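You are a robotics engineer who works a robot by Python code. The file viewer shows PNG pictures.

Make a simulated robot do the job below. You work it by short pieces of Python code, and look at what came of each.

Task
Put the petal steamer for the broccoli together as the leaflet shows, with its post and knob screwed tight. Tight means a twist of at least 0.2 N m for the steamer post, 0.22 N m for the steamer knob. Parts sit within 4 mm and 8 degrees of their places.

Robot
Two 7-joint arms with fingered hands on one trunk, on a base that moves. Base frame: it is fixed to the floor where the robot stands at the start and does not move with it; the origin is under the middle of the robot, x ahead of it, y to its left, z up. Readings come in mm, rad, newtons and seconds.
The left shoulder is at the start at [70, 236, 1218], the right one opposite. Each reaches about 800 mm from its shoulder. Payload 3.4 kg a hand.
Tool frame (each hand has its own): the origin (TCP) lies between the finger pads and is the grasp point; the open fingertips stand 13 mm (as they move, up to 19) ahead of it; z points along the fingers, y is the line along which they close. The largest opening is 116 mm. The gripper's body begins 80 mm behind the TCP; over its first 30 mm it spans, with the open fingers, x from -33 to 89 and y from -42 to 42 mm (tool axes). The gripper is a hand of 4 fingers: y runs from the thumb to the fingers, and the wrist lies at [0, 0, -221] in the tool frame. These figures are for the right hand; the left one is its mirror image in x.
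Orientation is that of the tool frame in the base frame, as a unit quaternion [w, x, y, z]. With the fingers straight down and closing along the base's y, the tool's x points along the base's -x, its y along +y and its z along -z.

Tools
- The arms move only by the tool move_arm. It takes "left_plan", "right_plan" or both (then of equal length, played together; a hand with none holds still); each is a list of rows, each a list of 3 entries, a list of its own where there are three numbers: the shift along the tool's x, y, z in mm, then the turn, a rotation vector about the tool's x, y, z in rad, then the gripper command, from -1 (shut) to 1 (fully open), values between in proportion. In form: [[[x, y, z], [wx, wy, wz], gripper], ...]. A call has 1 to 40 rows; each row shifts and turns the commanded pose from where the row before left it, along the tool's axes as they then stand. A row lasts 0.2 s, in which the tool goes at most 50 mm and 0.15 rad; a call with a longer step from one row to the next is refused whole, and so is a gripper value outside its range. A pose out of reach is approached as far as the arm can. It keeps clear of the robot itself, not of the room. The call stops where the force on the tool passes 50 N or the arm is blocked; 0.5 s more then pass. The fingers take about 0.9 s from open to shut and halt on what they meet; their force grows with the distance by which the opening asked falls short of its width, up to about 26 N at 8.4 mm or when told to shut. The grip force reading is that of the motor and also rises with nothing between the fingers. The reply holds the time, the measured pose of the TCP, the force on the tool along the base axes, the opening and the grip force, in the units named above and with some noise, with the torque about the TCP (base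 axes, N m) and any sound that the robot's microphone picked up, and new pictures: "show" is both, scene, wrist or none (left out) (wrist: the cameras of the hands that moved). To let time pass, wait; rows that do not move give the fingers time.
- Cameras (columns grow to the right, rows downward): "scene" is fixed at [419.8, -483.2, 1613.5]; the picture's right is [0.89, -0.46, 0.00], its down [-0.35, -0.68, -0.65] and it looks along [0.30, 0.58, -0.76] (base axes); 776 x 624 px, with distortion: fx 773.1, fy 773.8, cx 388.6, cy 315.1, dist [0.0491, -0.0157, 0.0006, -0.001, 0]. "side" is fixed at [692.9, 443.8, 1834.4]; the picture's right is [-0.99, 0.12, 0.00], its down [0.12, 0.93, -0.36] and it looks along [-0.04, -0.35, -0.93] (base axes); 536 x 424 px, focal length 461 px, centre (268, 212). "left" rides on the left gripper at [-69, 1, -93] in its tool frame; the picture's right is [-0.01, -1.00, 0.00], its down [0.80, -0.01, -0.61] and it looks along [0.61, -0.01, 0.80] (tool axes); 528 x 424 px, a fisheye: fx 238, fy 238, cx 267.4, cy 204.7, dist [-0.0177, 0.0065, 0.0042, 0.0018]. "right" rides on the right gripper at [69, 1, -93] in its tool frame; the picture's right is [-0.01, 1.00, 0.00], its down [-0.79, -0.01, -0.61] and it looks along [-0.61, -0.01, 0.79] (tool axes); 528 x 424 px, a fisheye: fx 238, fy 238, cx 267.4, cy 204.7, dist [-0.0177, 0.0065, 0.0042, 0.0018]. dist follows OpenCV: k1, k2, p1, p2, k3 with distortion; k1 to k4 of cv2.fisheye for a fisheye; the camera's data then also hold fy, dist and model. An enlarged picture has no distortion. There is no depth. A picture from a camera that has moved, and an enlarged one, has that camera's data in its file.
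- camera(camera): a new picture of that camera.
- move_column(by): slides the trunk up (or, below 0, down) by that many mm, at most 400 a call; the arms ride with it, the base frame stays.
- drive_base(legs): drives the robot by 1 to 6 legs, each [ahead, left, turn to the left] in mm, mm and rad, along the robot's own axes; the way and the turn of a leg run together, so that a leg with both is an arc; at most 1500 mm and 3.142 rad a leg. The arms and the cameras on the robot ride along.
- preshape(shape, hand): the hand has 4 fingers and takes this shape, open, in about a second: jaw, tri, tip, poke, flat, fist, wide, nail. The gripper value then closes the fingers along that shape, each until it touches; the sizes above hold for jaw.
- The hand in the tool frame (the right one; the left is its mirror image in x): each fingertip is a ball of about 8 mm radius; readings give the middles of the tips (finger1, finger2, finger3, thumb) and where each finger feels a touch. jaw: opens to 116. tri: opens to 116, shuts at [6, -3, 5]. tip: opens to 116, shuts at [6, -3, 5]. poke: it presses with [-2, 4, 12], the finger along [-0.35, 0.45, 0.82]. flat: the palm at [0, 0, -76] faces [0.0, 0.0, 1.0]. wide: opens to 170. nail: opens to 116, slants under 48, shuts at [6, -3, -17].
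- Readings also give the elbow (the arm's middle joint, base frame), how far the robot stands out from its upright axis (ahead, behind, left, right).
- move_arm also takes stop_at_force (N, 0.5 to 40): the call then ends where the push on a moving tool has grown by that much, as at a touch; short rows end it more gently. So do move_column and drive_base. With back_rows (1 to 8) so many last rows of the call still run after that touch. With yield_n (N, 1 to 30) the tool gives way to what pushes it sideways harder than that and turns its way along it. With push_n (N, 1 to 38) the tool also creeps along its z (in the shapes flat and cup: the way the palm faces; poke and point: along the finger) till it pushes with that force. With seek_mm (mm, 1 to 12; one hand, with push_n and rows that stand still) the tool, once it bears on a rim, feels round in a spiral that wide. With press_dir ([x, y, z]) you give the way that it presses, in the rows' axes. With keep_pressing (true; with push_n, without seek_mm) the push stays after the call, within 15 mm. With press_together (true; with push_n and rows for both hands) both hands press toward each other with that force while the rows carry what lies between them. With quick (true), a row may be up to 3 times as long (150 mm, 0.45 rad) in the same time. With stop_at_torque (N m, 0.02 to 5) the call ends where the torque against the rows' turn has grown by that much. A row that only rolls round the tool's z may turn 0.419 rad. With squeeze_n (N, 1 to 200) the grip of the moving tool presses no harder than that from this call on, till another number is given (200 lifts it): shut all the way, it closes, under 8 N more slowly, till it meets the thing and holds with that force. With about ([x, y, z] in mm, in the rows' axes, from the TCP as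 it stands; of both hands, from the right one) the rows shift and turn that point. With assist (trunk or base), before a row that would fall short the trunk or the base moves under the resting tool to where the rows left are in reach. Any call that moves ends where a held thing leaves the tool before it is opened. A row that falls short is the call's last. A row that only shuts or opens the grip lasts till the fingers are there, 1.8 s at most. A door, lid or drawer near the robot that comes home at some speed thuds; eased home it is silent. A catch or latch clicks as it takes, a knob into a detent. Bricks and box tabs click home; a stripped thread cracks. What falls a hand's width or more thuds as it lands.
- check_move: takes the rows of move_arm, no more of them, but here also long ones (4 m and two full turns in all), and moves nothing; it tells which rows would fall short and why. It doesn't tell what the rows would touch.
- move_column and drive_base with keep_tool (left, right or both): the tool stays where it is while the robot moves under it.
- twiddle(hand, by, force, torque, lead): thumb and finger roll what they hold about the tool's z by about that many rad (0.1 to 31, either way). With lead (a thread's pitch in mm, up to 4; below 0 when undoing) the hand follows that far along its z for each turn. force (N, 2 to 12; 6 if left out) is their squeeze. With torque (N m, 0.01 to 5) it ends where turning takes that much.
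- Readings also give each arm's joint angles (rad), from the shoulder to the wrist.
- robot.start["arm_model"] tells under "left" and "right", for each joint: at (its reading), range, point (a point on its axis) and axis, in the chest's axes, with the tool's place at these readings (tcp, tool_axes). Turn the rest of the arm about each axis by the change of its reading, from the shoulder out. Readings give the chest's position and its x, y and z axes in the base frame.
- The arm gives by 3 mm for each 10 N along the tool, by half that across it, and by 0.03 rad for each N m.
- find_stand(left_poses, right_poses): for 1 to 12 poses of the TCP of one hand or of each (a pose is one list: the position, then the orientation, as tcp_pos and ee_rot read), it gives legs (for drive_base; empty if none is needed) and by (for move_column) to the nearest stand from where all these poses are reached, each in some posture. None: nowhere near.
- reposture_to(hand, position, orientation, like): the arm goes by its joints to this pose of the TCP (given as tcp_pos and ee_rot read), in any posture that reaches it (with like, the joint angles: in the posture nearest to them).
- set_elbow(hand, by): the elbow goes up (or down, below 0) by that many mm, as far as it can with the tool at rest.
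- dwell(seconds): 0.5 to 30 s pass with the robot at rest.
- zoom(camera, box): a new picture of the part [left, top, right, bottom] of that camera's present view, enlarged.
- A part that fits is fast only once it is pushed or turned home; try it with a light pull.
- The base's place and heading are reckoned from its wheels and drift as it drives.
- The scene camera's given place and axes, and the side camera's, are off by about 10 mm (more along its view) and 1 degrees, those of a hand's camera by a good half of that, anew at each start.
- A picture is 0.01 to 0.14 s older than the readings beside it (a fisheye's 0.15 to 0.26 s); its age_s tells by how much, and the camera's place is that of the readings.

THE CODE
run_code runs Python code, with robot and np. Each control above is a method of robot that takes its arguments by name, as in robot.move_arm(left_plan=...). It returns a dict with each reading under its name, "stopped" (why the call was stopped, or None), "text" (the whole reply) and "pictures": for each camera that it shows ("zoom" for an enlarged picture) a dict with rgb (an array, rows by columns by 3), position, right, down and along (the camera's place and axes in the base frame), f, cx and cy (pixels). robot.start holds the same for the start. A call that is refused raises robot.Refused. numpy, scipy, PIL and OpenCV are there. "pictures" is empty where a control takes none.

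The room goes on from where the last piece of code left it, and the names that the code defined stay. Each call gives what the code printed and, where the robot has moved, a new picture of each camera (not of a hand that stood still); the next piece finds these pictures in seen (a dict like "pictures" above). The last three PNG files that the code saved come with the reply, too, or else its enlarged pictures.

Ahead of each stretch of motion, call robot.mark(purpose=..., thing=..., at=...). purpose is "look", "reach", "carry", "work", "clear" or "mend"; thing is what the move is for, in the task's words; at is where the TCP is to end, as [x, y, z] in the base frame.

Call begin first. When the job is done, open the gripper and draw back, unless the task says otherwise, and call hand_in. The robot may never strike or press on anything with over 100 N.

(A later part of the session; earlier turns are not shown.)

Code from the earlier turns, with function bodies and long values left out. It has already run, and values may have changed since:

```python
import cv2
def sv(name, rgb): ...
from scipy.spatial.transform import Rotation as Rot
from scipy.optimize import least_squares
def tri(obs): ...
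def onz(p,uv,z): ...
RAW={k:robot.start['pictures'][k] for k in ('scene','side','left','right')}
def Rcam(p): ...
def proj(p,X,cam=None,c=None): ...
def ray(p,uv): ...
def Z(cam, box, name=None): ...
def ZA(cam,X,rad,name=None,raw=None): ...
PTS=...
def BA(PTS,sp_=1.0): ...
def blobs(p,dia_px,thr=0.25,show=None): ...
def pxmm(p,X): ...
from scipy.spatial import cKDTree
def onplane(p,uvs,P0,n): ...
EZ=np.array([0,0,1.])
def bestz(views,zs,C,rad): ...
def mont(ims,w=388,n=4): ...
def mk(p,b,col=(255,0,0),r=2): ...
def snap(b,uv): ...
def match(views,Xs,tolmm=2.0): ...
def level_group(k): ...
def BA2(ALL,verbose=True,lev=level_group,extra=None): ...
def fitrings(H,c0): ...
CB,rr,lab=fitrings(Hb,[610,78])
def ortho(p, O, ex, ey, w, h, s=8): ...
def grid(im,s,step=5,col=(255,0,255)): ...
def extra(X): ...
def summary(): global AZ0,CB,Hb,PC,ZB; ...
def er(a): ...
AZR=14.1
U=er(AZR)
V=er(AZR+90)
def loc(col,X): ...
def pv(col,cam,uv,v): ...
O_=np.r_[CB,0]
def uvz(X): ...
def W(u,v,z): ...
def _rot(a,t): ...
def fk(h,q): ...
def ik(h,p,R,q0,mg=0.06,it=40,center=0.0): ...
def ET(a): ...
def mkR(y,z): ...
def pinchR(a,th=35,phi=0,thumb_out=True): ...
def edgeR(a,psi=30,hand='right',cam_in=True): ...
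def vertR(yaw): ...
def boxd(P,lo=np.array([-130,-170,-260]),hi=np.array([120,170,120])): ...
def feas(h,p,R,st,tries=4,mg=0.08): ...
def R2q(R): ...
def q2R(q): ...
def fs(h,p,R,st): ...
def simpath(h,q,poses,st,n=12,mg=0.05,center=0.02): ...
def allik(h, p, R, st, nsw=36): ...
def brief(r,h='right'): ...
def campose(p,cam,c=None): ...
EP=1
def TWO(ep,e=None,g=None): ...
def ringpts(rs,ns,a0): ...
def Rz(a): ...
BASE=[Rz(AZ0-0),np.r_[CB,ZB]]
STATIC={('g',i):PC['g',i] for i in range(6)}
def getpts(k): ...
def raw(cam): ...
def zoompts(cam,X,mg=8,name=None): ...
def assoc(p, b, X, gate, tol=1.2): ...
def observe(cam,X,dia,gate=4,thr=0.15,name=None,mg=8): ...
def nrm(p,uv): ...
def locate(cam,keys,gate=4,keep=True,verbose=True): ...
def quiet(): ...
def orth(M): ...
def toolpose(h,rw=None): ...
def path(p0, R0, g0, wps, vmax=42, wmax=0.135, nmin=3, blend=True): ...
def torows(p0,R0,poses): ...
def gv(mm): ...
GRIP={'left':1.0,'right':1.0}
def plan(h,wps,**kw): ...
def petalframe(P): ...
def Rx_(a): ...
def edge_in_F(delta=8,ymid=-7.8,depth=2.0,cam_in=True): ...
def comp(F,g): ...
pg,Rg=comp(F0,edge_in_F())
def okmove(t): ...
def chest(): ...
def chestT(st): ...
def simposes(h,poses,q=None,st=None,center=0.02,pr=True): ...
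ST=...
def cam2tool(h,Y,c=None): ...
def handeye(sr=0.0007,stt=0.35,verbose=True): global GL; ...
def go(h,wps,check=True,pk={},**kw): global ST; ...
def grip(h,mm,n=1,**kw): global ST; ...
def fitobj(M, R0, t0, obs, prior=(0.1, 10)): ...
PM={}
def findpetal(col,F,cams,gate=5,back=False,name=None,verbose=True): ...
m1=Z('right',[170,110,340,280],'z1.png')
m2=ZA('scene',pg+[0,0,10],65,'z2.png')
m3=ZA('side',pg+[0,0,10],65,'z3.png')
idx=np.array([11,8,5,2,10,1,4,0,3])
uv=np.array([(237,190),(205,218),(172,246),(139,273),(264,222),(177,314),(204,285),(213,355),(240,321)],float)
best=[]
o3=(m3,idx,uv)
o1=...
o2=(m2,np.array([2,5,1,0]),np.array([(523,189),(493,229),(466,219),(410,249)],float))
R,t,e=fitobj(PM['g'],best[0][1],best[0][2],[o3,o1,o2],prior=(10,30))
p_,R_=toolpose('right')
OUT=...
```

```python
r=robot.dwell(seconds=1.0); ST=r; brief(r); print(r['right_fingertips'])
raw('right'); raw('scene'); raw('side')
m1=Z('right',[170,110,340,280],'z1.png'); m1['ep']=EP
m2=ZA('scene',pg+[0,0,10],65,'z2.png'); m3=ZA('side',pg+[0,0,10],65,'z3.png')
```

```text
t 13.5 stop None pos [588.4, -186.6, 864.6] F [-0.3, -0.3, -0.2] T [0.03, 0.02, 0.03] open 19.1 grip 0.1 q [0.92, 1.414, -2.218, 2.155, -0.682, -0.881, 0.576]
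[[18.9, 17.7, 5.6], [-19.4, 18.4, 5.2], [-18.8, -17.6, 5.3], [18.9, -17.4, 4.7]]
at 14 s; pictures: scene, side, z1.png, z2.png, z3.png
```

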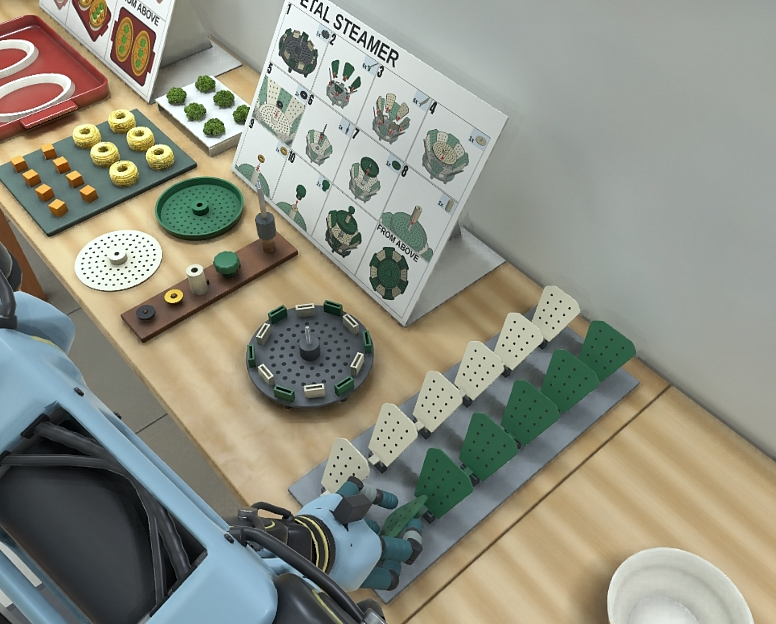

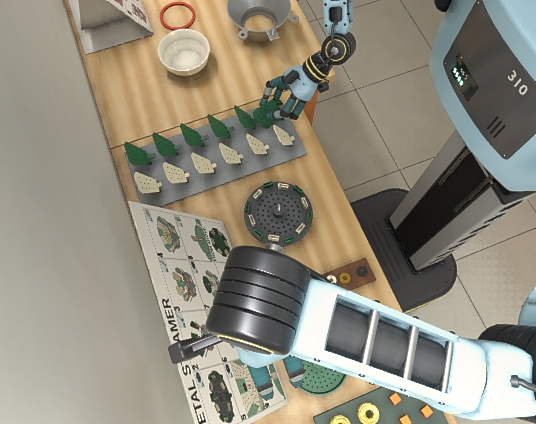

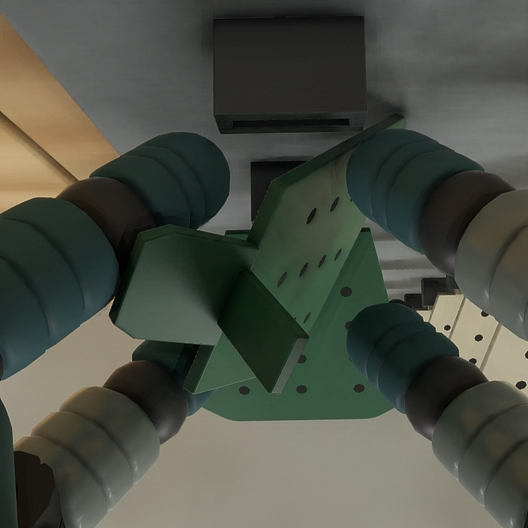

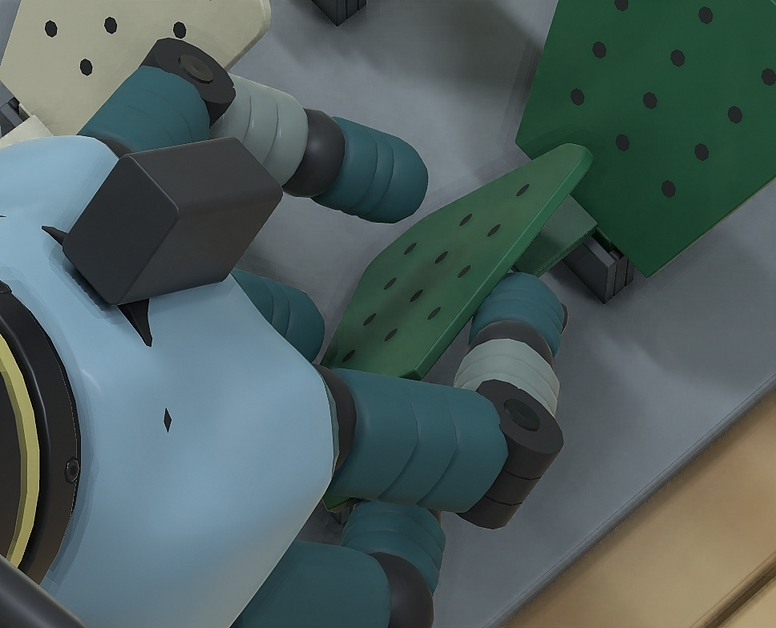

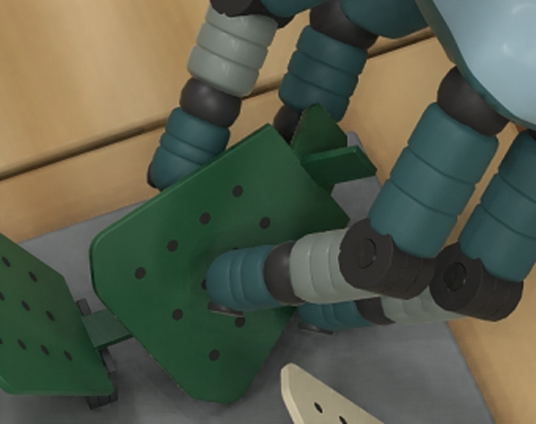

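```python
robot.mark(purpose="mend", thing="green petal", at=[float(x) for x in pg+[0,0,8]])
p_,R_=toolpose('right'); up=R_.T@EZ
rows=[[list(map(float,up*d)),[0,0,0],gv(o)] for d,o in ((2.5,14.5),(2.5,10),(2,5.5),(1,0),(0,0),(0,0))]
r=robot.move_arm(right_plan=rows,squeeze_n=10); GRIP['right']=-1; ST=r; print(r['text'][r['text'].find('right_tcp'):])
raw('right'); raw('scene'); raw('side')
m1=Z('right',[170,110,340,280],'z1.png'); m1['ep']=EP
m2=ZA('scene',pg+[0,0,10],65,'z2.png'); m3=ZA('side',pg+[0,0,10],65,'z3.png')
```

```text
right_tcp_pos: [588.2, -186.4, 874.5]
right_ee_rot: [0.379, -0.111, 0.917, 0.048]
right_contact_force: [0.9, 1.1, 0.3]
right_mean force: [-0.46, 0.33, -0.02]
right_ft_torque: [0.02, -0.01, -0.01]
right_opening: 6.2
right_grasp_force: 9.5
right_shape: jaw
right_fingertips: [[19.2, 6.8, 2.8], [-18.9, 7.9, 2.9], [-19.0, -5.9, 3.0], [19.1, -8.3, 3.4]]
right_touch: [[18.4, 1.3, 2.9], [-19.0, 2.3, 4.8], [-17.6, -1.3, 1.6], [18.5, -1.9, 2.6]]
right_joint angles: [0.929, 1.447, -2.211, 2.187, -0.67, -0.869, 0.548]
right_elbow: [416.1, -411.8, 1271.4]
right joints allow a turn about the tool's z of: [2.443, -3.491]
trunk travel left (down, up): [-826.0, 114.0]
robot x, y, heading: [201.5, 55.4, 0.234]
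stands out: [651.0, 263.0, 421.0, 573.0]
chest position: [201.3, 55.7, 1318.4]
chest axes: [[0.9729, 0.2314, -0.0023], [-0.2314, 0.9729, 0.0006], [0.0023, -0.0001, 1.0]]
at 15 s; pictures: scene, right, side, z1.png, z2.png, z3.png
```

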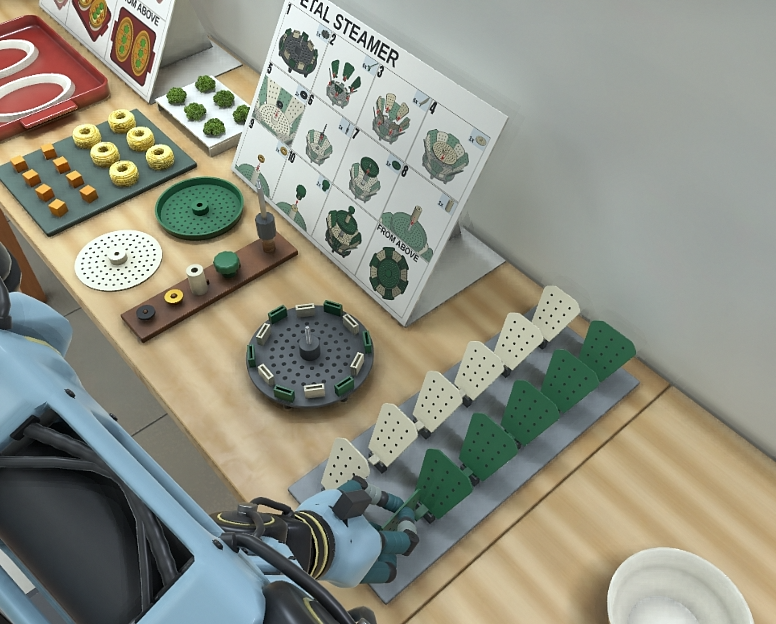

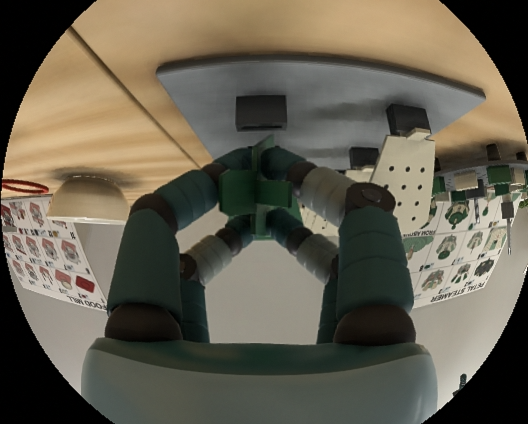

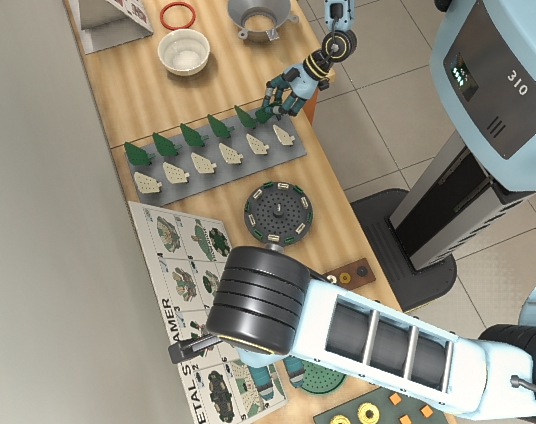

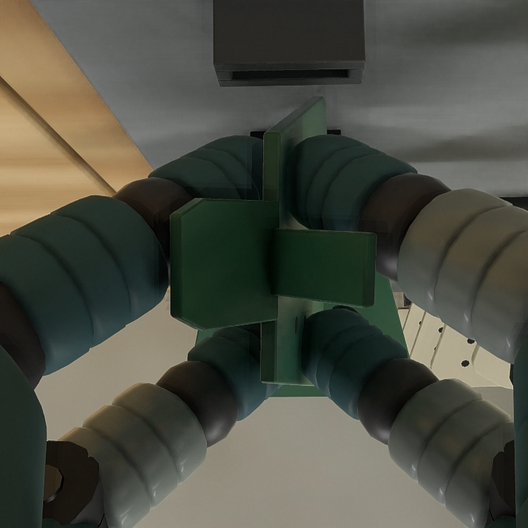

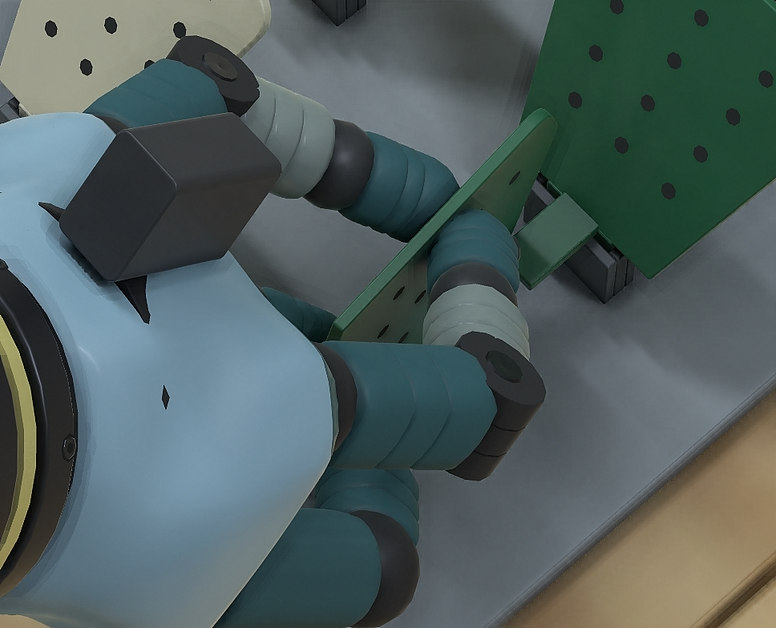

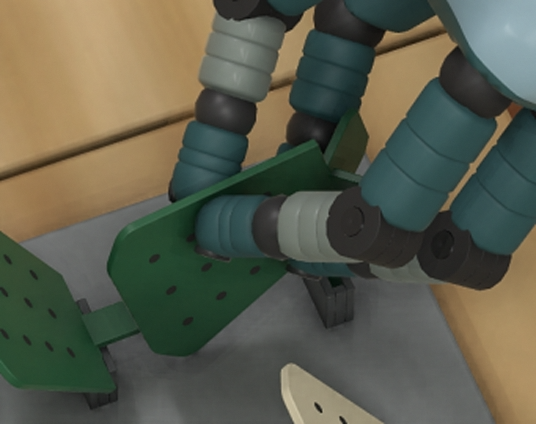

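```python
o3=(m3,np.array([2,1,0,4,3,6]),np.array([(154,258),(171,289),(187,321),(206,267),(221,295),(255,270)],float))
p_,R_=toolpose('right')
Rin=mkR(np.array([-0.45,0,0.89]),np.array([0,-1.,0]))
def fitpin(obs,R0,t0,h):
    # plate held square between the tips
    p_,R_=toolpose(h)
    def mkp(v): return R_@Rot.from_rotvec([0,v[0],0]).as_matrix()@R0, p_+R_@(t0+[v[1],0,v[2]])
    def res(v):
        R,t=mkp(v); return np.concatenate([(proj(p,PM['g'][i]@R.T+t)-uv).ravel() for p,i,uv in obs])
    s=least_squares(res,np.zeros(3)); return mkp(s.x),s.fun
(R,t),e=fitpin([o3],Rin,np.array([-6,1.4,14.]),'right'); print(e.round(1))
F=findpetal('g',(R,t),['scene','side'],gate=4,name='z1.png')
R,t=F; print('in tool',R_.T@(t-p_),R_.T@R, uvz(t))
print('outline uvz',np.array([uvz(t+R@[x,y,1.4]) for x,y in OUT['g']]).round(1))
print('tips in petal frame',((np.array(ST['right_fingertips'])@R_.T+p_)-t)@R)
```

```text
[-1.3  0.7 -1.4 -1.2 -1.  -4.9  0.9  1.7  0.6 -0.1  2.2  3.7]
petal [('side', 4)] err med 0.023 max 0.071 moved [-14.44  -0.55  -7.02] [-8.27  1.96  1.25]
in tool [-10.262   8.425  11.122] [[ 0.863 -0.504 -0.042]
 [ 0.036  0.143 -0.989]
 [ 0.505  0.852  0.142]] [ -68.115 -240.397  873.264]
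outline uvz [[ -95.8 -247.5  899.8]
 [-105.3 -246.2  863. ]
 [ -58.9 -237.9  836.9]
 [ -54.6 -237.4  837.8]
 [ -45.4 -236.7  845.8]
 [ -34.9 -238.2  886.5]
 [ -39.1 -239.6  897.8]
 [ -42.4 -240.3  900.7]]
tips in petal frame [[ 21.157 -22.173  -0.809]
 [-11.619  -2.722  -0.283]
 [-12.147  -4.565  13.384]
 [ 20.835 -23.776  14.214]]
at 15 s; pictures: z1.png
```

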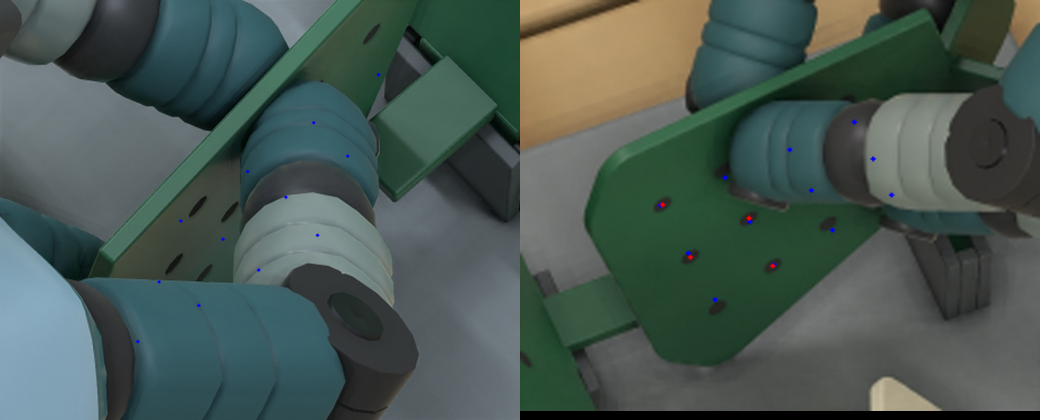

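```python
M2=np.vstack([PM['g'],PM['g']+[0,0,2.8]])
(R,t),e=fitpin([o3],Rin,np.array([-6,1.4,14.]),'right')
R,t,e=fitobj(M2,R,t,[o3,(m2,np.array([14,23]),np.array([(515,178),(398,293)],float))],prior=(1,30)); print(e.round(2))
F=(R,t); print('in tool',R_.T@(t-p_),R_.T@R, uvz(t))
print('outline uvz',np.array([uvz(t+R@[x,y,1.4]) for x,y in OUT['g']]).round(1))
print('tips in petal frame',((np.array(ST['right_fingertips'])@R_.T+p_)-t)@R)
sv('z1.png',mont([mk(m2,proj(m2,M2[12:]@R.T+t)),mk(m3,proj(m3,M2[:12]@R.T+t))],700,2))
```

```text
[0.07 0.2  0.13 0.09 0.1  0.13 0.15 0.01]
in tool [-2.086  2.878 16.141] [[ 0.865 -0.501 -0.031]
 [ 0.042  0.134 -0.99 ]
 [ 0.501  0.855  0.137]] [ -70.281 -245.943  863.917]
outline uvz [[ -97.9 -252.9  890.5]
 [-107.5 -251.3  853.8]
 [ -61.2 -243.4  827.5]
 [ -56.9 -243.   828.4]
 [ -47.6 -242.4  836.4]
 [ -37.  -244.2  877. ]
 [ -41.1 -245.6  888.4]
 [ -44.5 -246.2  891.3]]
tips in petal frame [[ 11.891 -21.553  -6.368]
 [-20.956  -2.215  -6.263]
 [-21.573  -3.926   7.418]
 [ 11.469 -23.01    8.668]]
at 15 s; pictures: z1.png
```

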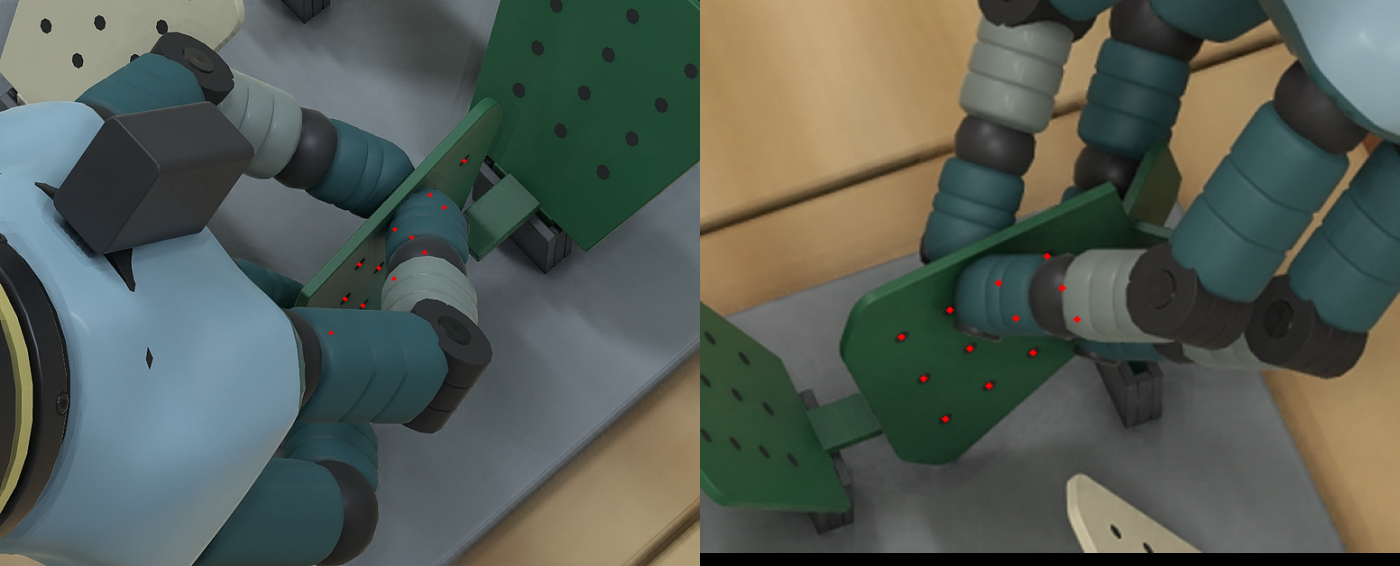

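```python
def inv(F): return F[0].T,-F[0].T@F[1]
def mul(A,B): return A[0]@B[0],A[0]@B[1]+A[1]
def TP(h): p,R=toolpose(h); return R,p
HELD={'right':mul(inv(TP('right')),F)}     # petal in the tool frame
def pinch_in_F(ytip=19,phi=0,flip=1,xo=0.):
    # tool pose in the petal frame; flip=1: thumb on the back
    ph=np.radians(phi); z=-np.array([np.sin(ph),np.cos(ph),0]); R=mkR(np.array([0,0,-1.])*flip,z)
    return R,np.array([xo,ytip,1.4])-3.5*z
TAB=np.array([0,-48.8,11.8]); RS={'g':71.7,'c':63.75}
def slotF(col,az,h=0.,lean=35.):
    # petal frame with its tab's end h above the slot's floor; az relative to the table's depth
    k=round((az+AZR-np.degrees(np.arctan2(BASE[0][1,0],BASE[0][0,0])))/30); e=BASE[0]@er(30*k); t=np.cross(EZ,e); th=np.radians(lean)
    s=np.sin(th)*e+np.cos(th)*EZ; R=np.c_[t,s,np.cross(t,s)]
    return R,BASE[1]+e*RS[col]+EZ*(h-0.3)-R@TAB
def show(h,T,st=None,n=3):
    s=allik(h,T[1],T[0],st); s.sort(key=lambda o:-o[0]); out=[]
    for b in s:
        if all(np.abs(b[1][4:]-o[4:]).max()>1 for o in out): out.append(b[1]); print('   ',h,round(b[0],2),b[1].round(2),b[2].round(0),round(b[3]))
    if not s: print('   ',h,'none')
    return out
for fl in (1,-1):
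    print('insert 88 flip',fl); show('left',mul(slotF('g',88,18),pinch_in_F(flip=fl)))
for roll in (0,45,90):
    yF=np.cos(np.radians(20))*V+np.sin(np.radians(20))*EZ; z0=np.cross(-U,yF)
    RF=Rot.from_rotvec(-yF*np.radians(roll)).as_matrix()@np.c_[-U,yF,z0]
    FH=(RF,W(-50,90,1050)); print('roll',roll,'front normal',-RF[:,2]@U,-RF[2,2])
    show('right',mul(FH,inv(HELD['right'])))
    for fl in (1,-1): print(' flip',fl); show('left',mul(FH,pinch_in_F(flip=fl)))
print(ST['left_joint angles'],ST['right_joint angles'])
```

```text
insert 88 flip 1
    left 0.76 [ 1.01  0.73 -1.57  1.75  1.5  -0.79 -0.73] [-148.  475. 1201.] 239
    left 0.64 [ 0.68  0.68 -1.16  1.75 -1.83  1.02  2.36] [-183.  465. 1148.] 221
    left 0.16 [ 1.67  0.48 -2.41  1.75 -0.82  0.28  2.06] [ -85.  423. 1323.] 258
insert 88 flip -1
    left 0.77 [ 1.17  0.72 -1.76  1.75 -1.55  0.68 -0.73] [-132.  473. 1226.] 245
    left 0.71 [ 0.37  0.48 -0.73  1.75  1.07 -1.3   2.24] [-227.  424. 1091.] 185
roll 0 front normal 6.840933919464986e-18 0.9396926207859084
    right 0.55 [ 1.04  0.51 -1.78  1.17 -0.01  1.45  0.79] [-125. -268. 1186.] 238
    right 0.4 [ 0.53  0.4  -0.88  1.17  2.41 -1.61 -1.96] [-190. -245. 1104.] 180
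    right 0.2 [ 1.34  0.36 -2.37  1.17 -2.65 -1.52 -2.63] [ -87. -236. 1240.] 245
 flip 1
    left 0.43 [ 1.38  1.1  -2.    2.08 -0.24  0.44  1.22] [-194.  546. 1278.] 245
    left 0.43 [ 0.86  1.13 -1.43  2.08  2.41 -0.54 -1.53] [-226.  549. 1229.] 237
    left 0.43 [-0.12  0.19 -0.07  2.08  1.38 -1.55 -1.16] [-340.  363. 1047.] 116
    left 0.11 [ 1.76  0.94 -2.45  2.08 -2.75 -0.46 -2.45] [-160.  524. 1329.] 245
 flip -1
    left 0.43 [ 1.17  1.13 -1.76  2.08 -0.47  0.48 -1.73] [-207.  549. 1257.] 242
    left 0.43 [ 0.79  1.12 -1.34  2.08  2.36 -0.56  1.65] [-230.  549. 1222.] 235
    left 0.43 [-0.01  0.64 -0.35  2.08 -1.47  1.12 -1.14] [-312.  471. 1093.] 179
    left 0.41 [-0.12  0.13 -0.05  2.08  1.34 -1.6   1.97] [-341.  349. 1045.] 101
    left 0.12 [ 1.76  0.94 -2.45  2.08 -2.74 -0.46  0.69] [-160.  524. 1330.] 245
roll 45 front normal -0.7071067811865477 0.6644630243886748
    right 0.82 [ 0.62  0.79 -1.12  1.69 -0.69  1.01  0.6 ] [-207. -335. 1155.] 237
    right 0.67 [ 0.28  0.58 -0.63  1.69  2.06 -1.25 -2.33] [-250. -293. 1096.] 204
    right 0.21 [ 1.55  0.67 -2.36  1.69  0.42  0.92 -0.17] [-112. -312. 1295.] 270
    right 0.1 [ 1.61  0.62 -2.45  1.69 -2.62 -0.95  2.9 ] [-105. -301. 1307.] 271
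 flip 1
    left 0.44 [ 1.43  1.08 -2.06  2.08 -0.17  0.44  0.38] [-190.  544. 1284.] 246
    left 0.44 [ 0.67  1.1  -1.2   2.08  2.27 -0.6  -2.21] [-238.  546. 1209.] 232
    left 0.44 [ 0.26  0.96 -0.73  2.08 -1.18  0.8   1.12] [-271.  527. 1157.] 214
 flip -1
    left 0.44 [ 0.71  1.11 -1.26  2.08  2.3  -0.59  0.91] [-235.  547. 1214.] 234
    left 0.44 [ 0.56  1.08 -1.08  2.08 -0.95  0.64 -2.16] [-245.  544. 1198.] 229
    left 0.12 [ 1.76  0.94 -2.45  2.08 -2.74 -0.46 -0.09] [-160.  524. 1330.] 246
roll 90 front normal -0.9999999999999999 1.7810212056236145e-16
    right 0.45 [ 0.41  1.   -1.08  2.07 -0.74  0.44 -0.09] [-260. -375. 1170.] 203
    right 0.45 [ 1.12  1.04 -1.87  2.07  0.29  0.36 -0.94] [-198. -380. 1240.] 211
    right 0.26 [ 1.49  0.92 -2.3   2.07 -2.28 -0.48  1.75] [-159. -363. 1285.] 211
    right 0.18 [-0.19  0.42 -0.29  2.07  1.6  -1.05 -2.83] [-359. -262. 1065.] 129
 flip 1
    left 0.44 [ 1.19  1.12 -1.78  2.08 -0.45  0.47 -0.17] [-206.  548. 1259.] 243
    left 0.3 [-0.06  0.48 -0.24  2.08  1.56 -1.28 -2.7 ] [-324.  435. 1071.] 162
    left 0.1 [ 1.76  0.94 -2.44  2.08 -2.76 -0.46  2.28] [-160.  524. 1329.] 246
 flip -1
    left 0.44 [ 0.79  1.12 -1.34  2.08  2.35 -0.57  0.09] [-229.  548. 1222.] 235
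    left 0.42 [-0.11  0.14 -0.05  2.08  1.35 -1.59  0.4 ] [-339.  351. 1046.] 104
    left 0.3 [-0.04  0.56 -0.29  2.08 -1.53  1.21 -2.7 ] [-318.  452. 1081.] 170
    left 0.19 [ 1.71  0.97 -2.38  2.08  0.28  0.45  2.37] [-166.  529. 1321.] 246
    left 0.12 [ 1.76  0.94 -2.45  2.08 -2.74 -0.46 -0.87] [-160.  524. 1330.] 246
[1.707, 0.517, -1.208, 1.169, -1.63, 2.012, -0.908] [0.929, 1.447, -2.211, 2.187, -0.67, -0.869, 0.548]
at 15 s; pictures: none, as the robot has not moved
```

```python
def path(p0,R0,g0,wps,vmax=42,wmax=0.135,nmin=3,blend=True,n=None):
    P=[np.array(p0,float)]+[np.array(w[0],float) for w in wps]; Rs=[R0]+[w[1] for w in wps]; G=[g0]+[w[2] for w in wps]
    cost=[max(np.linalg.norm(P[i+1]-P[i])/vmax,np.linalg.norm(Rot.from_matrix(Rs[i].T@Rs[i+1]).as_rotvec())/wmax,0.3)*(wps[i][3] if len(wps[i])>3 else 1) for i in range(len(wps))]
    s=np.r_[0,np.cumsum(cost)]; n=n or max(nmin,int(np.ceil(s[-1]))+(2 if s[-1]>3 else 1))
    w=np.ones(n); w[0]=0.5; w[-1]=0.35
    if n>4: w[1]=0.85; w[-2]=0.7
    ts=np.cumsum(w)/w.sum()*s[-1]; out=[]
    for t in ts:
        i=min(np.searchsorted(s,t-1e-9)-1,len(wps)-1); i=max(i,0); f=(t-s[i])/cost[i]
        out.append([P[i]+(P[i+1]-P[i])*f,Rs[i]@Rot.from_rotvec(Rot.from_matrix(Rs[i].T@Rs[i+1]).as_rotvec()*f).as_matrix(),G[i]+(G[i+1]-G[i])*f])
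    if blend and n>3:
        Q=[P[0]]+[o[0] for o in out]
        for i in range(1,n-1): out[i-1][0]=0.15*Q[i-1]+0.7*Q[i]+0.15*Q[i+1]
    # the grip changes in steps of 4 mm or more
    g=g0
    for i,o in enumerate(out):
        if abs(o[2]-g)*58>=4 and (abs(out[-1][2]-o[2])*58>=4 or abs(out[-1][2]-o[2])<1e-6): g=o[2]
        elif i==len(out)-1: g=o[2]
        o[2]=g
    return out
def go2(wl,wr,pkl={},pkr={},still=1,dry=False,check=True,**kw):
    global ST
    W_={'left':(wl,pkl),'right':(wr,pkr)}; W_={h:w for h,w in W_.items() if w[0]}
    n=max(len(plan(h,w,**pk)[0]) for h,(w,pk) in W_.items()); args={}; PS={}
    for h,(w,pk) in W_.items():
        rows,PS[h]=plan(h,w,n=n,**pk); args[h+'_plan']=rows+[[[0,0,0],[0,0,0],rows[-1][2]]]*still
    if dry:
        for h in PS: print(h); simposes(h,PS[h])
    if check or dry:
        t=robot.check_move(**args)['text']
        if dry: print(n,t); return PS
        if not okmove(t): print('NOT MOVED:',t); return None
    r=robot.move_arm(**args,**kw); ST=r
    for h in PS: GRIP[h]=args[h+'_plan'][-1][2]; brief(r,h); raw(h)
    for l in r['text'].split('\n'):
        if 'sound' in l or 'heard' in l: print(l)
    return r
def go(h,wps,pk={},**kw): return go2(wps,None,pkl=pk,**kw) if h=='left' else go2(None,wps,pkr=pk,**kw)
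def wp(T,g,*a): return (T[1],T[0],g)+a
def back(T,d): return T[0],T[1]-T[0][:,2]*d
def yawed(R,a): return Rz(a)@R
yF=np.cos(np.radians(12))*V+np.sin(np.radians(12))*EZ
FH=(Rot.from_rotvec(-yF*np.radians(15)).as_matrix()@np.c_[-U,yF,np.cross(-U,yF)],W(-40,50,1060))
TR=mul(FH,inv(HELD['right'])); TL=mul(FH,pinch_in_F(flip=-1)); raw('left')
p_,R_=toolpose('right'); pl_,Rl_=toolpose('left')
wr=[(p_+[0,0,22]-U*3,R_,-1,3),(p_+[0,0,90]+U*5,yawed(R_,42),-1),wp(TR,-1)]
wl=[wp((back(TL,70)),gv(28))]
PS=go2(wl,wr,dry=True); quiet()
```

```text
left
1 [ 1.7   0.54 -1.23  1.2  -1.59  1.97 -0.9 ] 0.0 wrist d 509 elbow [ -93.  432. 1360.]
2 [ 1.66  0.6  -1.2   1.29 -1.54  1.92 -0.86] 0.0 wrist d 496 elbow [ -99.  446. 1351.]
3 [ 1.61  0.66 -1.18  1.39 -1.49  1.86 -0.83] 0.0 wrist d 481 elbow [-106.  462. 1340.]
4 [ 1.56  0.73 -1.15  1.48 -1.45  1.79 -0.81] 0.0 wrist d 465 elbow [-115.  476. 1329.]
5 [ 1.51  0.79 -1.13  1.57 -1.41  1.72 -0.8 ] 0.0 wrist d 450 elbow [-125.  489. 1318.]
6 [ 1.45  0.84 -1.11  1.65 -1.37  1.64 -0.8 ] 0.0 wrist d 435 elbow [-136.  501. 1307.]
7 [ 1.39  0.9  -1.09  1.72 -1.34  1.55 -0.81] 0.0 wrist d 421 elbow [-148.  512. 1297.]
8 [ 1.33  0.95 -1.07  1.79 -1.31  1.46 -0.84] 0.0 wrist d 407 elbow [-160.  522. 1288.]
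9 [ 1.26  1.   -1.06  1.85 -1.27  1.37 -0.87] 0.0 wrist d 395 elbow [-173.  531. 1280.]
10 [ 1.19  1.05 -1.04  1.9  -1.24  1.28 -0.91] 0.0 wrist d 383 elbow [-186.  539. 1273.]
11 [ 1.12  1.09 -1.03  1.95 -1.2   1.19 -0.97] 0.0 wrist d 373 elbow [-198.  546. 1267.]
12 [ 1.04  1.13 -1.03  1.99 -1.15  1.1  -1.04] 0.0 wrist d 364 elbow [-210.  551. 1261.]
13 [ 0.96  1.16 -1.02  2.02 -1.1   1.01 -1.12] 0.0 wrist d 357 elbow [-221.  556. 1256.]
14 [ 0.88  1.19 -1.02  2.04 -1.04  0.93 -1.22] 0.0 wrist d 352 elbow [-230.  558. 1250.]
15 [ 0.8   1.2  -1.01  2.05 -0.97  0.86 -1.34] 0.0 wrist d 348 elbow [-238.  560. 1244.]
16 [ 0.72  1.2  -1.    2.06 -0.9   0.8  -1.47] 0.0 wrist d 347 elbow [-245.  560. 1236.]
17 [ 0.63  1.19 -0.99  2.05 -0.81  0.77 -1.61] 0.0 wrist d 349 elbow [-251.  559. 1227.]
18 [ 0.54  1.17 -0.97  2.04 -0.73  0.75 -1.76] 0.0 wrist d 352 elbow [-256.  556. 1215.]
19 [ 0.48  1.14 -0.96  2.02 -0.68  0.75 -1.86] 0.0 wrist d 356 elbow [-260.  553. 1206.]
20 [ 0.45  1.13 -0.95  2.01 -0.65  0.75 -1.91] 0.0 wrist d 358 elbow [-262.  551. 1201.]
right
1 [ 0.93  1.47 -2.19  2.21 -0.65 -0.85  0.52] 0.0 wrist d 312 elbow [-309. -428. 1275.]
2 [ 0.94  1.52 -2.18  2.25 -0.63 -0.84  0.48] 0.0 wrist d 302 elbow [-318. -429. 1282.]
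3 [ 0.95  1.6  -2.16  2.27 -0.67 -0.71  0.42] 0.0 wrist d 296 elbow [-336. -432. 1297.]
4 [ 0.96  1.69 -2.12  2.28 -0.72 -0.52  0.37] 0.0 wrist d 295 elbow [-355. -432. 1311.]
5 [ 0.98  1.77 -2.07  2.27 -0.78 -0.33  0.33] 0.0 wrist d 297 elbow [-371. -431. 1323.]
6 [ 1.02  1.82 -2.04  2.25 -0.86 -0.15  0.34] 0.0 wrist d 301 elbow [-384. -429. 1330.]
7 [ 1.18  1.88 -2.1   2.23 -0.94  0.06  0.33] 0.0 wrist d 307 elbow [-401. -425. 1328.]
8 [ 1.26  1.9  -2.1   2.2  -0.94  0.24  0.27] 0.0 wrist d 313 elbow [-406. -424. 1324.]
9 [ 1.2   1.84 -1.97  2.19 -0.94  0.36  0.4 ] 0.0 wrist d 316 elbow [-388. -428. 1325.]
10 [ 1.18  1.76 -1.89  2.17 -0.92  0.47  0.51] 0.0 wrist d 321 elbow [-367. -431. 1320.]
11 [ 1.19  1.68 -1.85  2.13 -0.88  0.58  0.59] 0.0 wrist d 330 elbow [-345. -432. 1312.]
12 [ 1.2   1.58 -1.82  2.08 -0.81  0.68  0.65] 0.0 wrist d 342 elbow [-320. -432. 1303.]
13 [ 1.21  1.48 -1.81  2.02 -0.73  0.77  0.68] 0.0 wrist d 356 elbow [-293. -428. 1294.]
14 [ 1.21  1.37 -1.79  1.95 -0.64  0.85  0.71] 0.0 wrist d 373 elbow [-265. -420. 1284.]
15 [ 1.21  1.26 -1.77  1.87 -0.55  0.93  0.73] 0.0 wrist d 391 elbow [-238. -409. 1274.]
16 [ 1.19  1.14 -1.75  1.77 -0.47  1.01  0.74] 0.0 wrist d 410 elbow [-212. -395. 1262.]
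17 [ 1.17  1.02 -1.74  1.67 -0.38  1.09  0.76] 0.0 wrist d 430 elbow [-187. -376. 1249.]
18 [ 1.14  0.9  -1.72  1.56 -0.3   1.18  0.78] 0.0 wrist d 450 elbow [-166. -355. 1236.]
19 [ 1.12  0.81 -1.7   1.48 -0.25  1.24  0.8 ] 0.0 wrist d 465 elbow [-152. -337. 1225.]
20 [ 1.11  0.77 -1.7   1.44 -0.23  1.27  0.8 ] 0.0 wrist d 472 elbow [-146. -327. 1220.]
20 every row is in reach
left fingertips at the last pose, as now bent (base frame): [[572.0, 217.0, 1020.0], [536.0, 211.0, 1010.0], [509.0, 177.0, 1135.0], [545.0, 184.0, 1144.0]]
right fingertips at the last pose, as now bent (base frame): [[553.0, 90.0, 1057.0], [580.0, 114.0, 1070.0], [584.0, 116.0, 1057.0], [557.0, 92.0, 1044.0]]
at 15 s; pictures: scene, side
```

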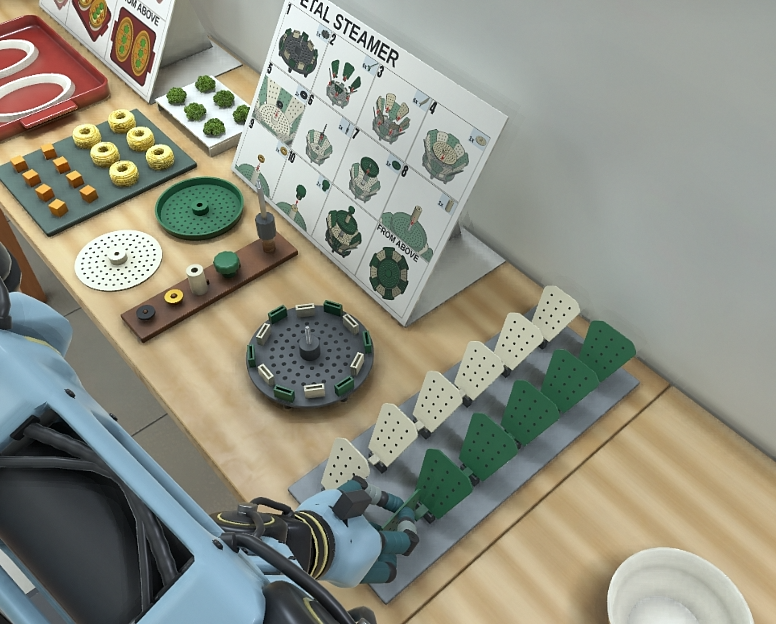

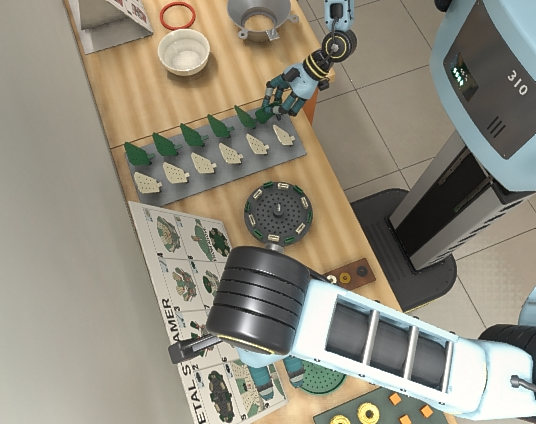

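```python
def finger_sph(tip):
    tip=np.array(tip,float); sg=1 if tip[3]>0 else -1; x0=tip[4]; b=np.array([x0,26*sg,-80.]); t=tip[:3]
    d=np.linalg.norm(t-b); l1,l2=46,49.5; a=np.arccos(np.clip((l1*l1+d*d-l2*l2)/(2*l1*d),-1,1))+0.12
    u=(t-b)/d; o=np.array([0,sg,0.]); o=o-u*(o@u); o/=np.linalg.norm(o); pip=b+l1*(np.cos(a)*u+np.sin(a)*o)
    dip=pip+(t-pip)*0.55+o*3
    return [np.r_[t,8],np.r_[(t+dip)/2,8.5],np.r_[dip,8.5],np.r_[(dip+pip)/2,9.5],np.r_[pip,11],np.r_[(pip+b)/2,11],np.r_[b,11]]
def hand_sph(h,g,tips=None):
    y=8+(g+1)/2*58; S=[]
    if tips is None: tips=[(x,sg*y,5,sg,x) for x in (19,-19) for sg in (1,-1)]
    for t in tips: S+=finger_sph(t)
    B=[]
    for z in (-92,-110):
        for x in (-20,0,20):
            for yy in (-29,0,29): B.append([x,yy,z,13])
    B+=[[0,0,-130,36],[0,0,-160,35],[0,0,-190,40],[0,0,-221,62],[72,0,-98,18],[50,0,-108,10],[-45,0,-125,15]]
    B=np.array(B,float)
    if h=='left': B[:,0]*=-1
    return np.vstack([np.array(S),B])
from matplotlib.path import Path as MPath
def petal_pts(col,step=4):
    g=np.array([(x,y) for x in np.arange(-36,37,step) for y in np.arange(-34,30,step)],float); g=g[MPath(OUT[col]).contains_points(g)]
    O=OUT[col]; e=np.vstack([np.linspace(O[i],O[(i+1)%8],max(2,int(np.linalg.norm(O[i]-O[(i+1)%8])/3))) for i in range(8)])
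    P=np.c_[np.vstack([g,e]),np.full(len(g)+len(e),1.4)]
    ta=np.array([0,np.cos(np.radians(35)),-np.sin(np.radians(35))]); tg=np.array([0,-np.sin(np.radians(35)),-np.cos(np.radians(35))])
    T=[TAB+[x,0,0]+ta*s for x in (-8,0,8) for s in (1,6,12,18)]+[TAB+ta*18+[x,0,0]+tg*s for x in (-4,4) for s in ((5,10,15,18) if col=='g' else (5,10))]
    return np.vstack([P,T])
PP={c:petal_pts(c) for c in 'gc'}
RACK={k:petalframe(PC[k]) for k in PC}; RACK.pop(('g',0)); STATIC.pop(('g',0)); PLACED={}
def cyl(c,r,z0,z1): return np.array([[c[0]+r*np.cos(a),c[1]+r*np.sin(a),z] for a in np.arange(0,6.28,min(1.5,4/r)) for z in np.linspace(z0,z1,max(2,int((z1-z0)/4)))])
OBJ={n:tri(PTS[n])[0] for n in ('post','knob','sleeve','brass','black','tray','disc')}
EXTRA={'post':np.vstack([cyl(OBJ['post'],4,890,956),cyl(OBJ['post'],14,830,895)]),'knob':cyl(OBJ['knob'],19,830,858),'sleeve':cyl(OBJ['sleeve'],11,830,869),
 'bowl':cyl(W(122,-490,0),65,820,900),'tray':cyl(OBJ['tray'],62,820,838),'stud':np.vstack([cyl(CB,3,860,893),cyl(CB,13,842,862)])}
WALL=322.
def envs(skip=()):
    E={('rack',)+k:PP[k[0]]@F_[0].T+F_[1] for k,F_ in RACK.items()}
    E.update({('placed',)+k:PP[k[0]]@F_[0].T+F_[1] for k,F_ in PLACED.items()}); E.update(EXTRA)
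    E['leaflet']=np.array([W(127+152*s,v,825+259*s) for s in np.linspace(0,1,50) for v in np.arange(-37,390,6)])
    E['slots']=np.array([BASE[1]+BASE[0]@(er(30*k)*(RS['cg'[k%2]]+a)+er(30*k+90)*b)+EZ*15.7 for k in range(12) for a in (-4,0,4) for b in (-11.8,-6,0,6,11.8)])
    E['holders']=np.array([W(-100.1+68*i+a,v+b,841.3) for i in range(6) for v in (-248.8,-168.8) for a in (-4,4) for b in (-11.8,0,11.8)])
    return {k:cKDTree(v) for k,v in E.items() if k not in skip}
def clearance(h,poses,held=None,skip=(),lim=15,tipsf=None,pskip=()):
    E=envs(skip); out={}
    def upd(k,d,i):
        if d<lim and d<out.get(k,(1e9,))[0]: out[k]=(round(float(d),1),i)
    for i,(p,R,g) in enumerate(poses):
        S=hand_sph(h,g,tipsf(g) if tipsf else None); sets=[('hand',S[:,:3]@R.T+p,S[:,3])]
        if held: sets.append(('petal',(PP[held[0]]@held[1][0].T+held[1][1])@R.T+p,np.full(len(PP[held[0]]),1.2)))
        for nm,X,r in sets:
            for k,T in E.items():
                if nm=='petal' and k in pskip: continue
                upd((nm,k),(T.query(X,distance_upper_bound=90)[0]-r-1.2).min(),i+1)
            u=(X-O_)@U; upd((nm,'wall'),(WALL-u-r).min(),i+1); m=u+r>-175
            if m.any(): upd((nm,'table'),(X[m,2]-r[m]-825.3).min(),i+1)
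    print(h,'clearances',out); return out
clearance('right',PS['right'],('g',HELD['right'])); clearance('left',PS['left']); quiet()
```

```text
Traceback (most recent call last):
  File "code48", line 20, in <module>
    from matplotlib.path import Path as MPath
ModuleNotFoundError: No module named 'matplotlib'
at 15 s; pictures: none, as the robot has not moved
```

```python
def petal_pts(col,step=4):
    g=np.array([(x,y) for x in np.arange(-36,37,step) for y in np.arange(-34,30,step)],float); g=g[[cv2.pointPolygonTest(OUT[col].astype(np.float32),(float(a),float(b)),False)>=0 for a,b in g]]
    O=OUT[col]; e=np.vstack([np.linspace(O[i],O[(i+1)%8],max(2,int(np.linalg.norm(O[i]-O[(i+1)%8])/3))) for i in range(8)])
    P=np.c_[np.vstack([g,e]),np.full(len(g)+len(e),1.4)]
    ta=np.array([0,np.cos(np.radians(35)),-np.sin(np.radians(35))]); tg=np.array([0,-np.sin(np.radians(35)),-np.cos(np.radians(35))])
    T=[TAB+[x,0,0]+ta*s for x in (-8,0,8) for s in (1,6,12,18)]+[TAB+ta*18+[x,0,0]+tg*s for x in (-4,4) for s in ((5,10,15,18) if col=='g' else (5,10))]
    return np.vstack([P,T])
PP={c:petal_pts(c) for c in 'gc'}
RACK={k:petalframe(PC[k]) for k in PC}; RACK.pop(('g',0)); STATIC.pop(('g',0)); PLACED={}
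def cyl(c,r,z0,z1): return np.array([[c[0]+r*np.cos(a),c[1]+r*np.sin(a),z] for a in np.arange(0,6.28,min(1.5,4/r)) for z in np.linspace(z0,z1,max(2,int((z1-z0)/4)))])
OBJ={n:tri(PTS[n])[0] for n in ('post','knob','sleeve','brass','black','tray','disc')}
EXTRA={'post':np.vstack([cyl(OBJ['post'],4,890,956),cyl(OBJ['post'],14,830,895)]),'knob':cyl(OBJ['knob'],19,830,858),'sleeve':cyl(OBJ['sleeve'],11,830,869),
 'bowl':cyl(W(122,-490,0),65,820,900),'tray':cyl(OBJ['tray'],62,820,838),'stud':np.vstack([cyl(CB,3,860,893),cyl(CB,13,842,862)])}
WALL=322.
def envs(skip=()):
    E={('rack',)+k:PP[k[0]]@F_[0].T+F_[1] for k,F_ in RACK.items()}
    E.update({('placed',)+k:PP[k[0]]@F_[0].T+F_[1] for k,F_ in PLACED.items()}); E.update(EXTRA)
    E['leaflet']=np.array([W(127+152*s,v,825+259*s) for s in np.linspace(0,1,50) for v in np.arange(-37,390,6)])
    E['slots']=np.array([BASE[1]+BASE[0]@(er(30*k)*(RS['cg'[k%2]]+a)+er(30*k+90)*b)+EZ*15.7 for k in range(12) for a in (-4,0,4) for b in (-11.8,-6,0,6,11.8)])
    E['holders']=np.array([W(-100.1+68*i+a,v+b,841.3) for i in range(6) for v in (-248.8,-168.8) for a in (-4,4) for b in (-11.8,0,11.8)])
    return {k:cKDTree(v) for k,v in E.items() if k not in skip}
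def clearance(h,poses,held=None,skip=(),lim=15,tipsf=None,pskip=()):
    E=envs(skip); out={}
    def upd(k,d,i):
        if d<lim and d<out.get(k,(1e9,))[0]: out[k]=(round(float(d),1),i)
    for i,(p,R,g) in enumerate(poses):
        S=hand_sph(h,g,tipsf(g) if tipsf else None); sets=[('hand',S[:,:3]@R.T+p,S[:,3])]
        if held: sets.append(('petal',(PP[held[0]]@held[1][0].T+held[1][1])@R.T+p,np.full(len(PP[held[0]]),1.2)))
        for nm,X,r in sets:
            for k,T in E.items():
                if nm=='petal' and k in pskip: continue
                upd((nm,k),(T.query(X,distance_upper_bound=90)[0]-r-1.2).min(),i+1)
            u=(X-O_)@U; upd((nm,'wall'),(WALL-u-r).min(),i+1); m=u+r>-175
            if m.any(): upd((nm,'table'),(X[m,2]-r[m]-825.3).min(),i+1)
    print(h,'clearances',out); return out
clearance('right',PS['right'],('g',HELD['right'])); clearance('left',PS['left'])
print('bowl',uvz(tri([(RAW['scene']|{'dist':None,'model':None},(680,590)),(RAW['side'],(184,50))])[0]))
quiet()
```

```text
right clearances {('hand', 'holders'): (14.0, 1), ('petal', ('rack', 'g', 1)): (0.4, 1), ('petal', 'holders'): (8.8, 1), ('petal', 'table'): (8.4, 1)}
left clearances {}
bowl [  67.739 -482.648  892.767]
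at 15 s; pictures: none, as the robot has not moved
```

```python
wr=[(p_+[0,0,22]-U*3+V*3,R_,-1,3),(p_+[0,0,90]+U*5,yawed(R_,42),-1),wp(TR,-1)]
robot.mark(purpose="mend", thing="green petal", at=[float(x) for x in TR[1]])
r=go2(wl,wr,squeeze_n=14)
print(r['right_fingertips'],r.get('right_touch'),r['left_fingertips'])
raw('scene'); raw('side')
F=findpetal('g',mul(TP('right'),HELD['right']),['scene','side'],gate=8,name='z1.png')
ZA('left',FH[1],60,'z2.png'); ZA('right',FH[1],50,'z3.png')
```

```text
t 20.7 stop None pos [540.6, 202.6, 1077.9] F [-0.2, -0.2, 0.1] T [-0.03, 0.02, 0.02] open 26.9 grip 0.0 q [0.546, 1.168, -1.073, 2.026, -0.576, 0.716, -1.977]
t 20.7 stop None pos [570.9, 99.6, 1057.4] F [0.5, 0.0, -0.8] T [0.0, -0.01, -0.01] open 6.6 grip 13.8 q [1.157, 0.768, -1.77, 1.454, -0.183, 1.255, 0.763]
[[19.2, 6.0, 1.8], [-19.4, 6.8, 2.5], [-19.0, -5.9, 3.0], [19.2, -6.4, 3.1]] [[18.1, -0.5, 2.9], [-18.8, 1.7, 3.5], [-18.3, -1.3, 3.4], [18.8, -2.0, 2.0]] [[-18.7, 22.0, 4.9], [19.1, 22.4, 5.0], [18.7, -22.1, 4.6], [-19.2, -21.7, 4.7]]
petal [('scene', 7), ('side', 7)] err med 0.089 max 0.117 moved [-1.56 -0.01  0.7 ] [ 4.63 -2.82  0.08]
at 21 s; pictures: scene, right, left, side, z1.png, z2.png, z3.png
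```

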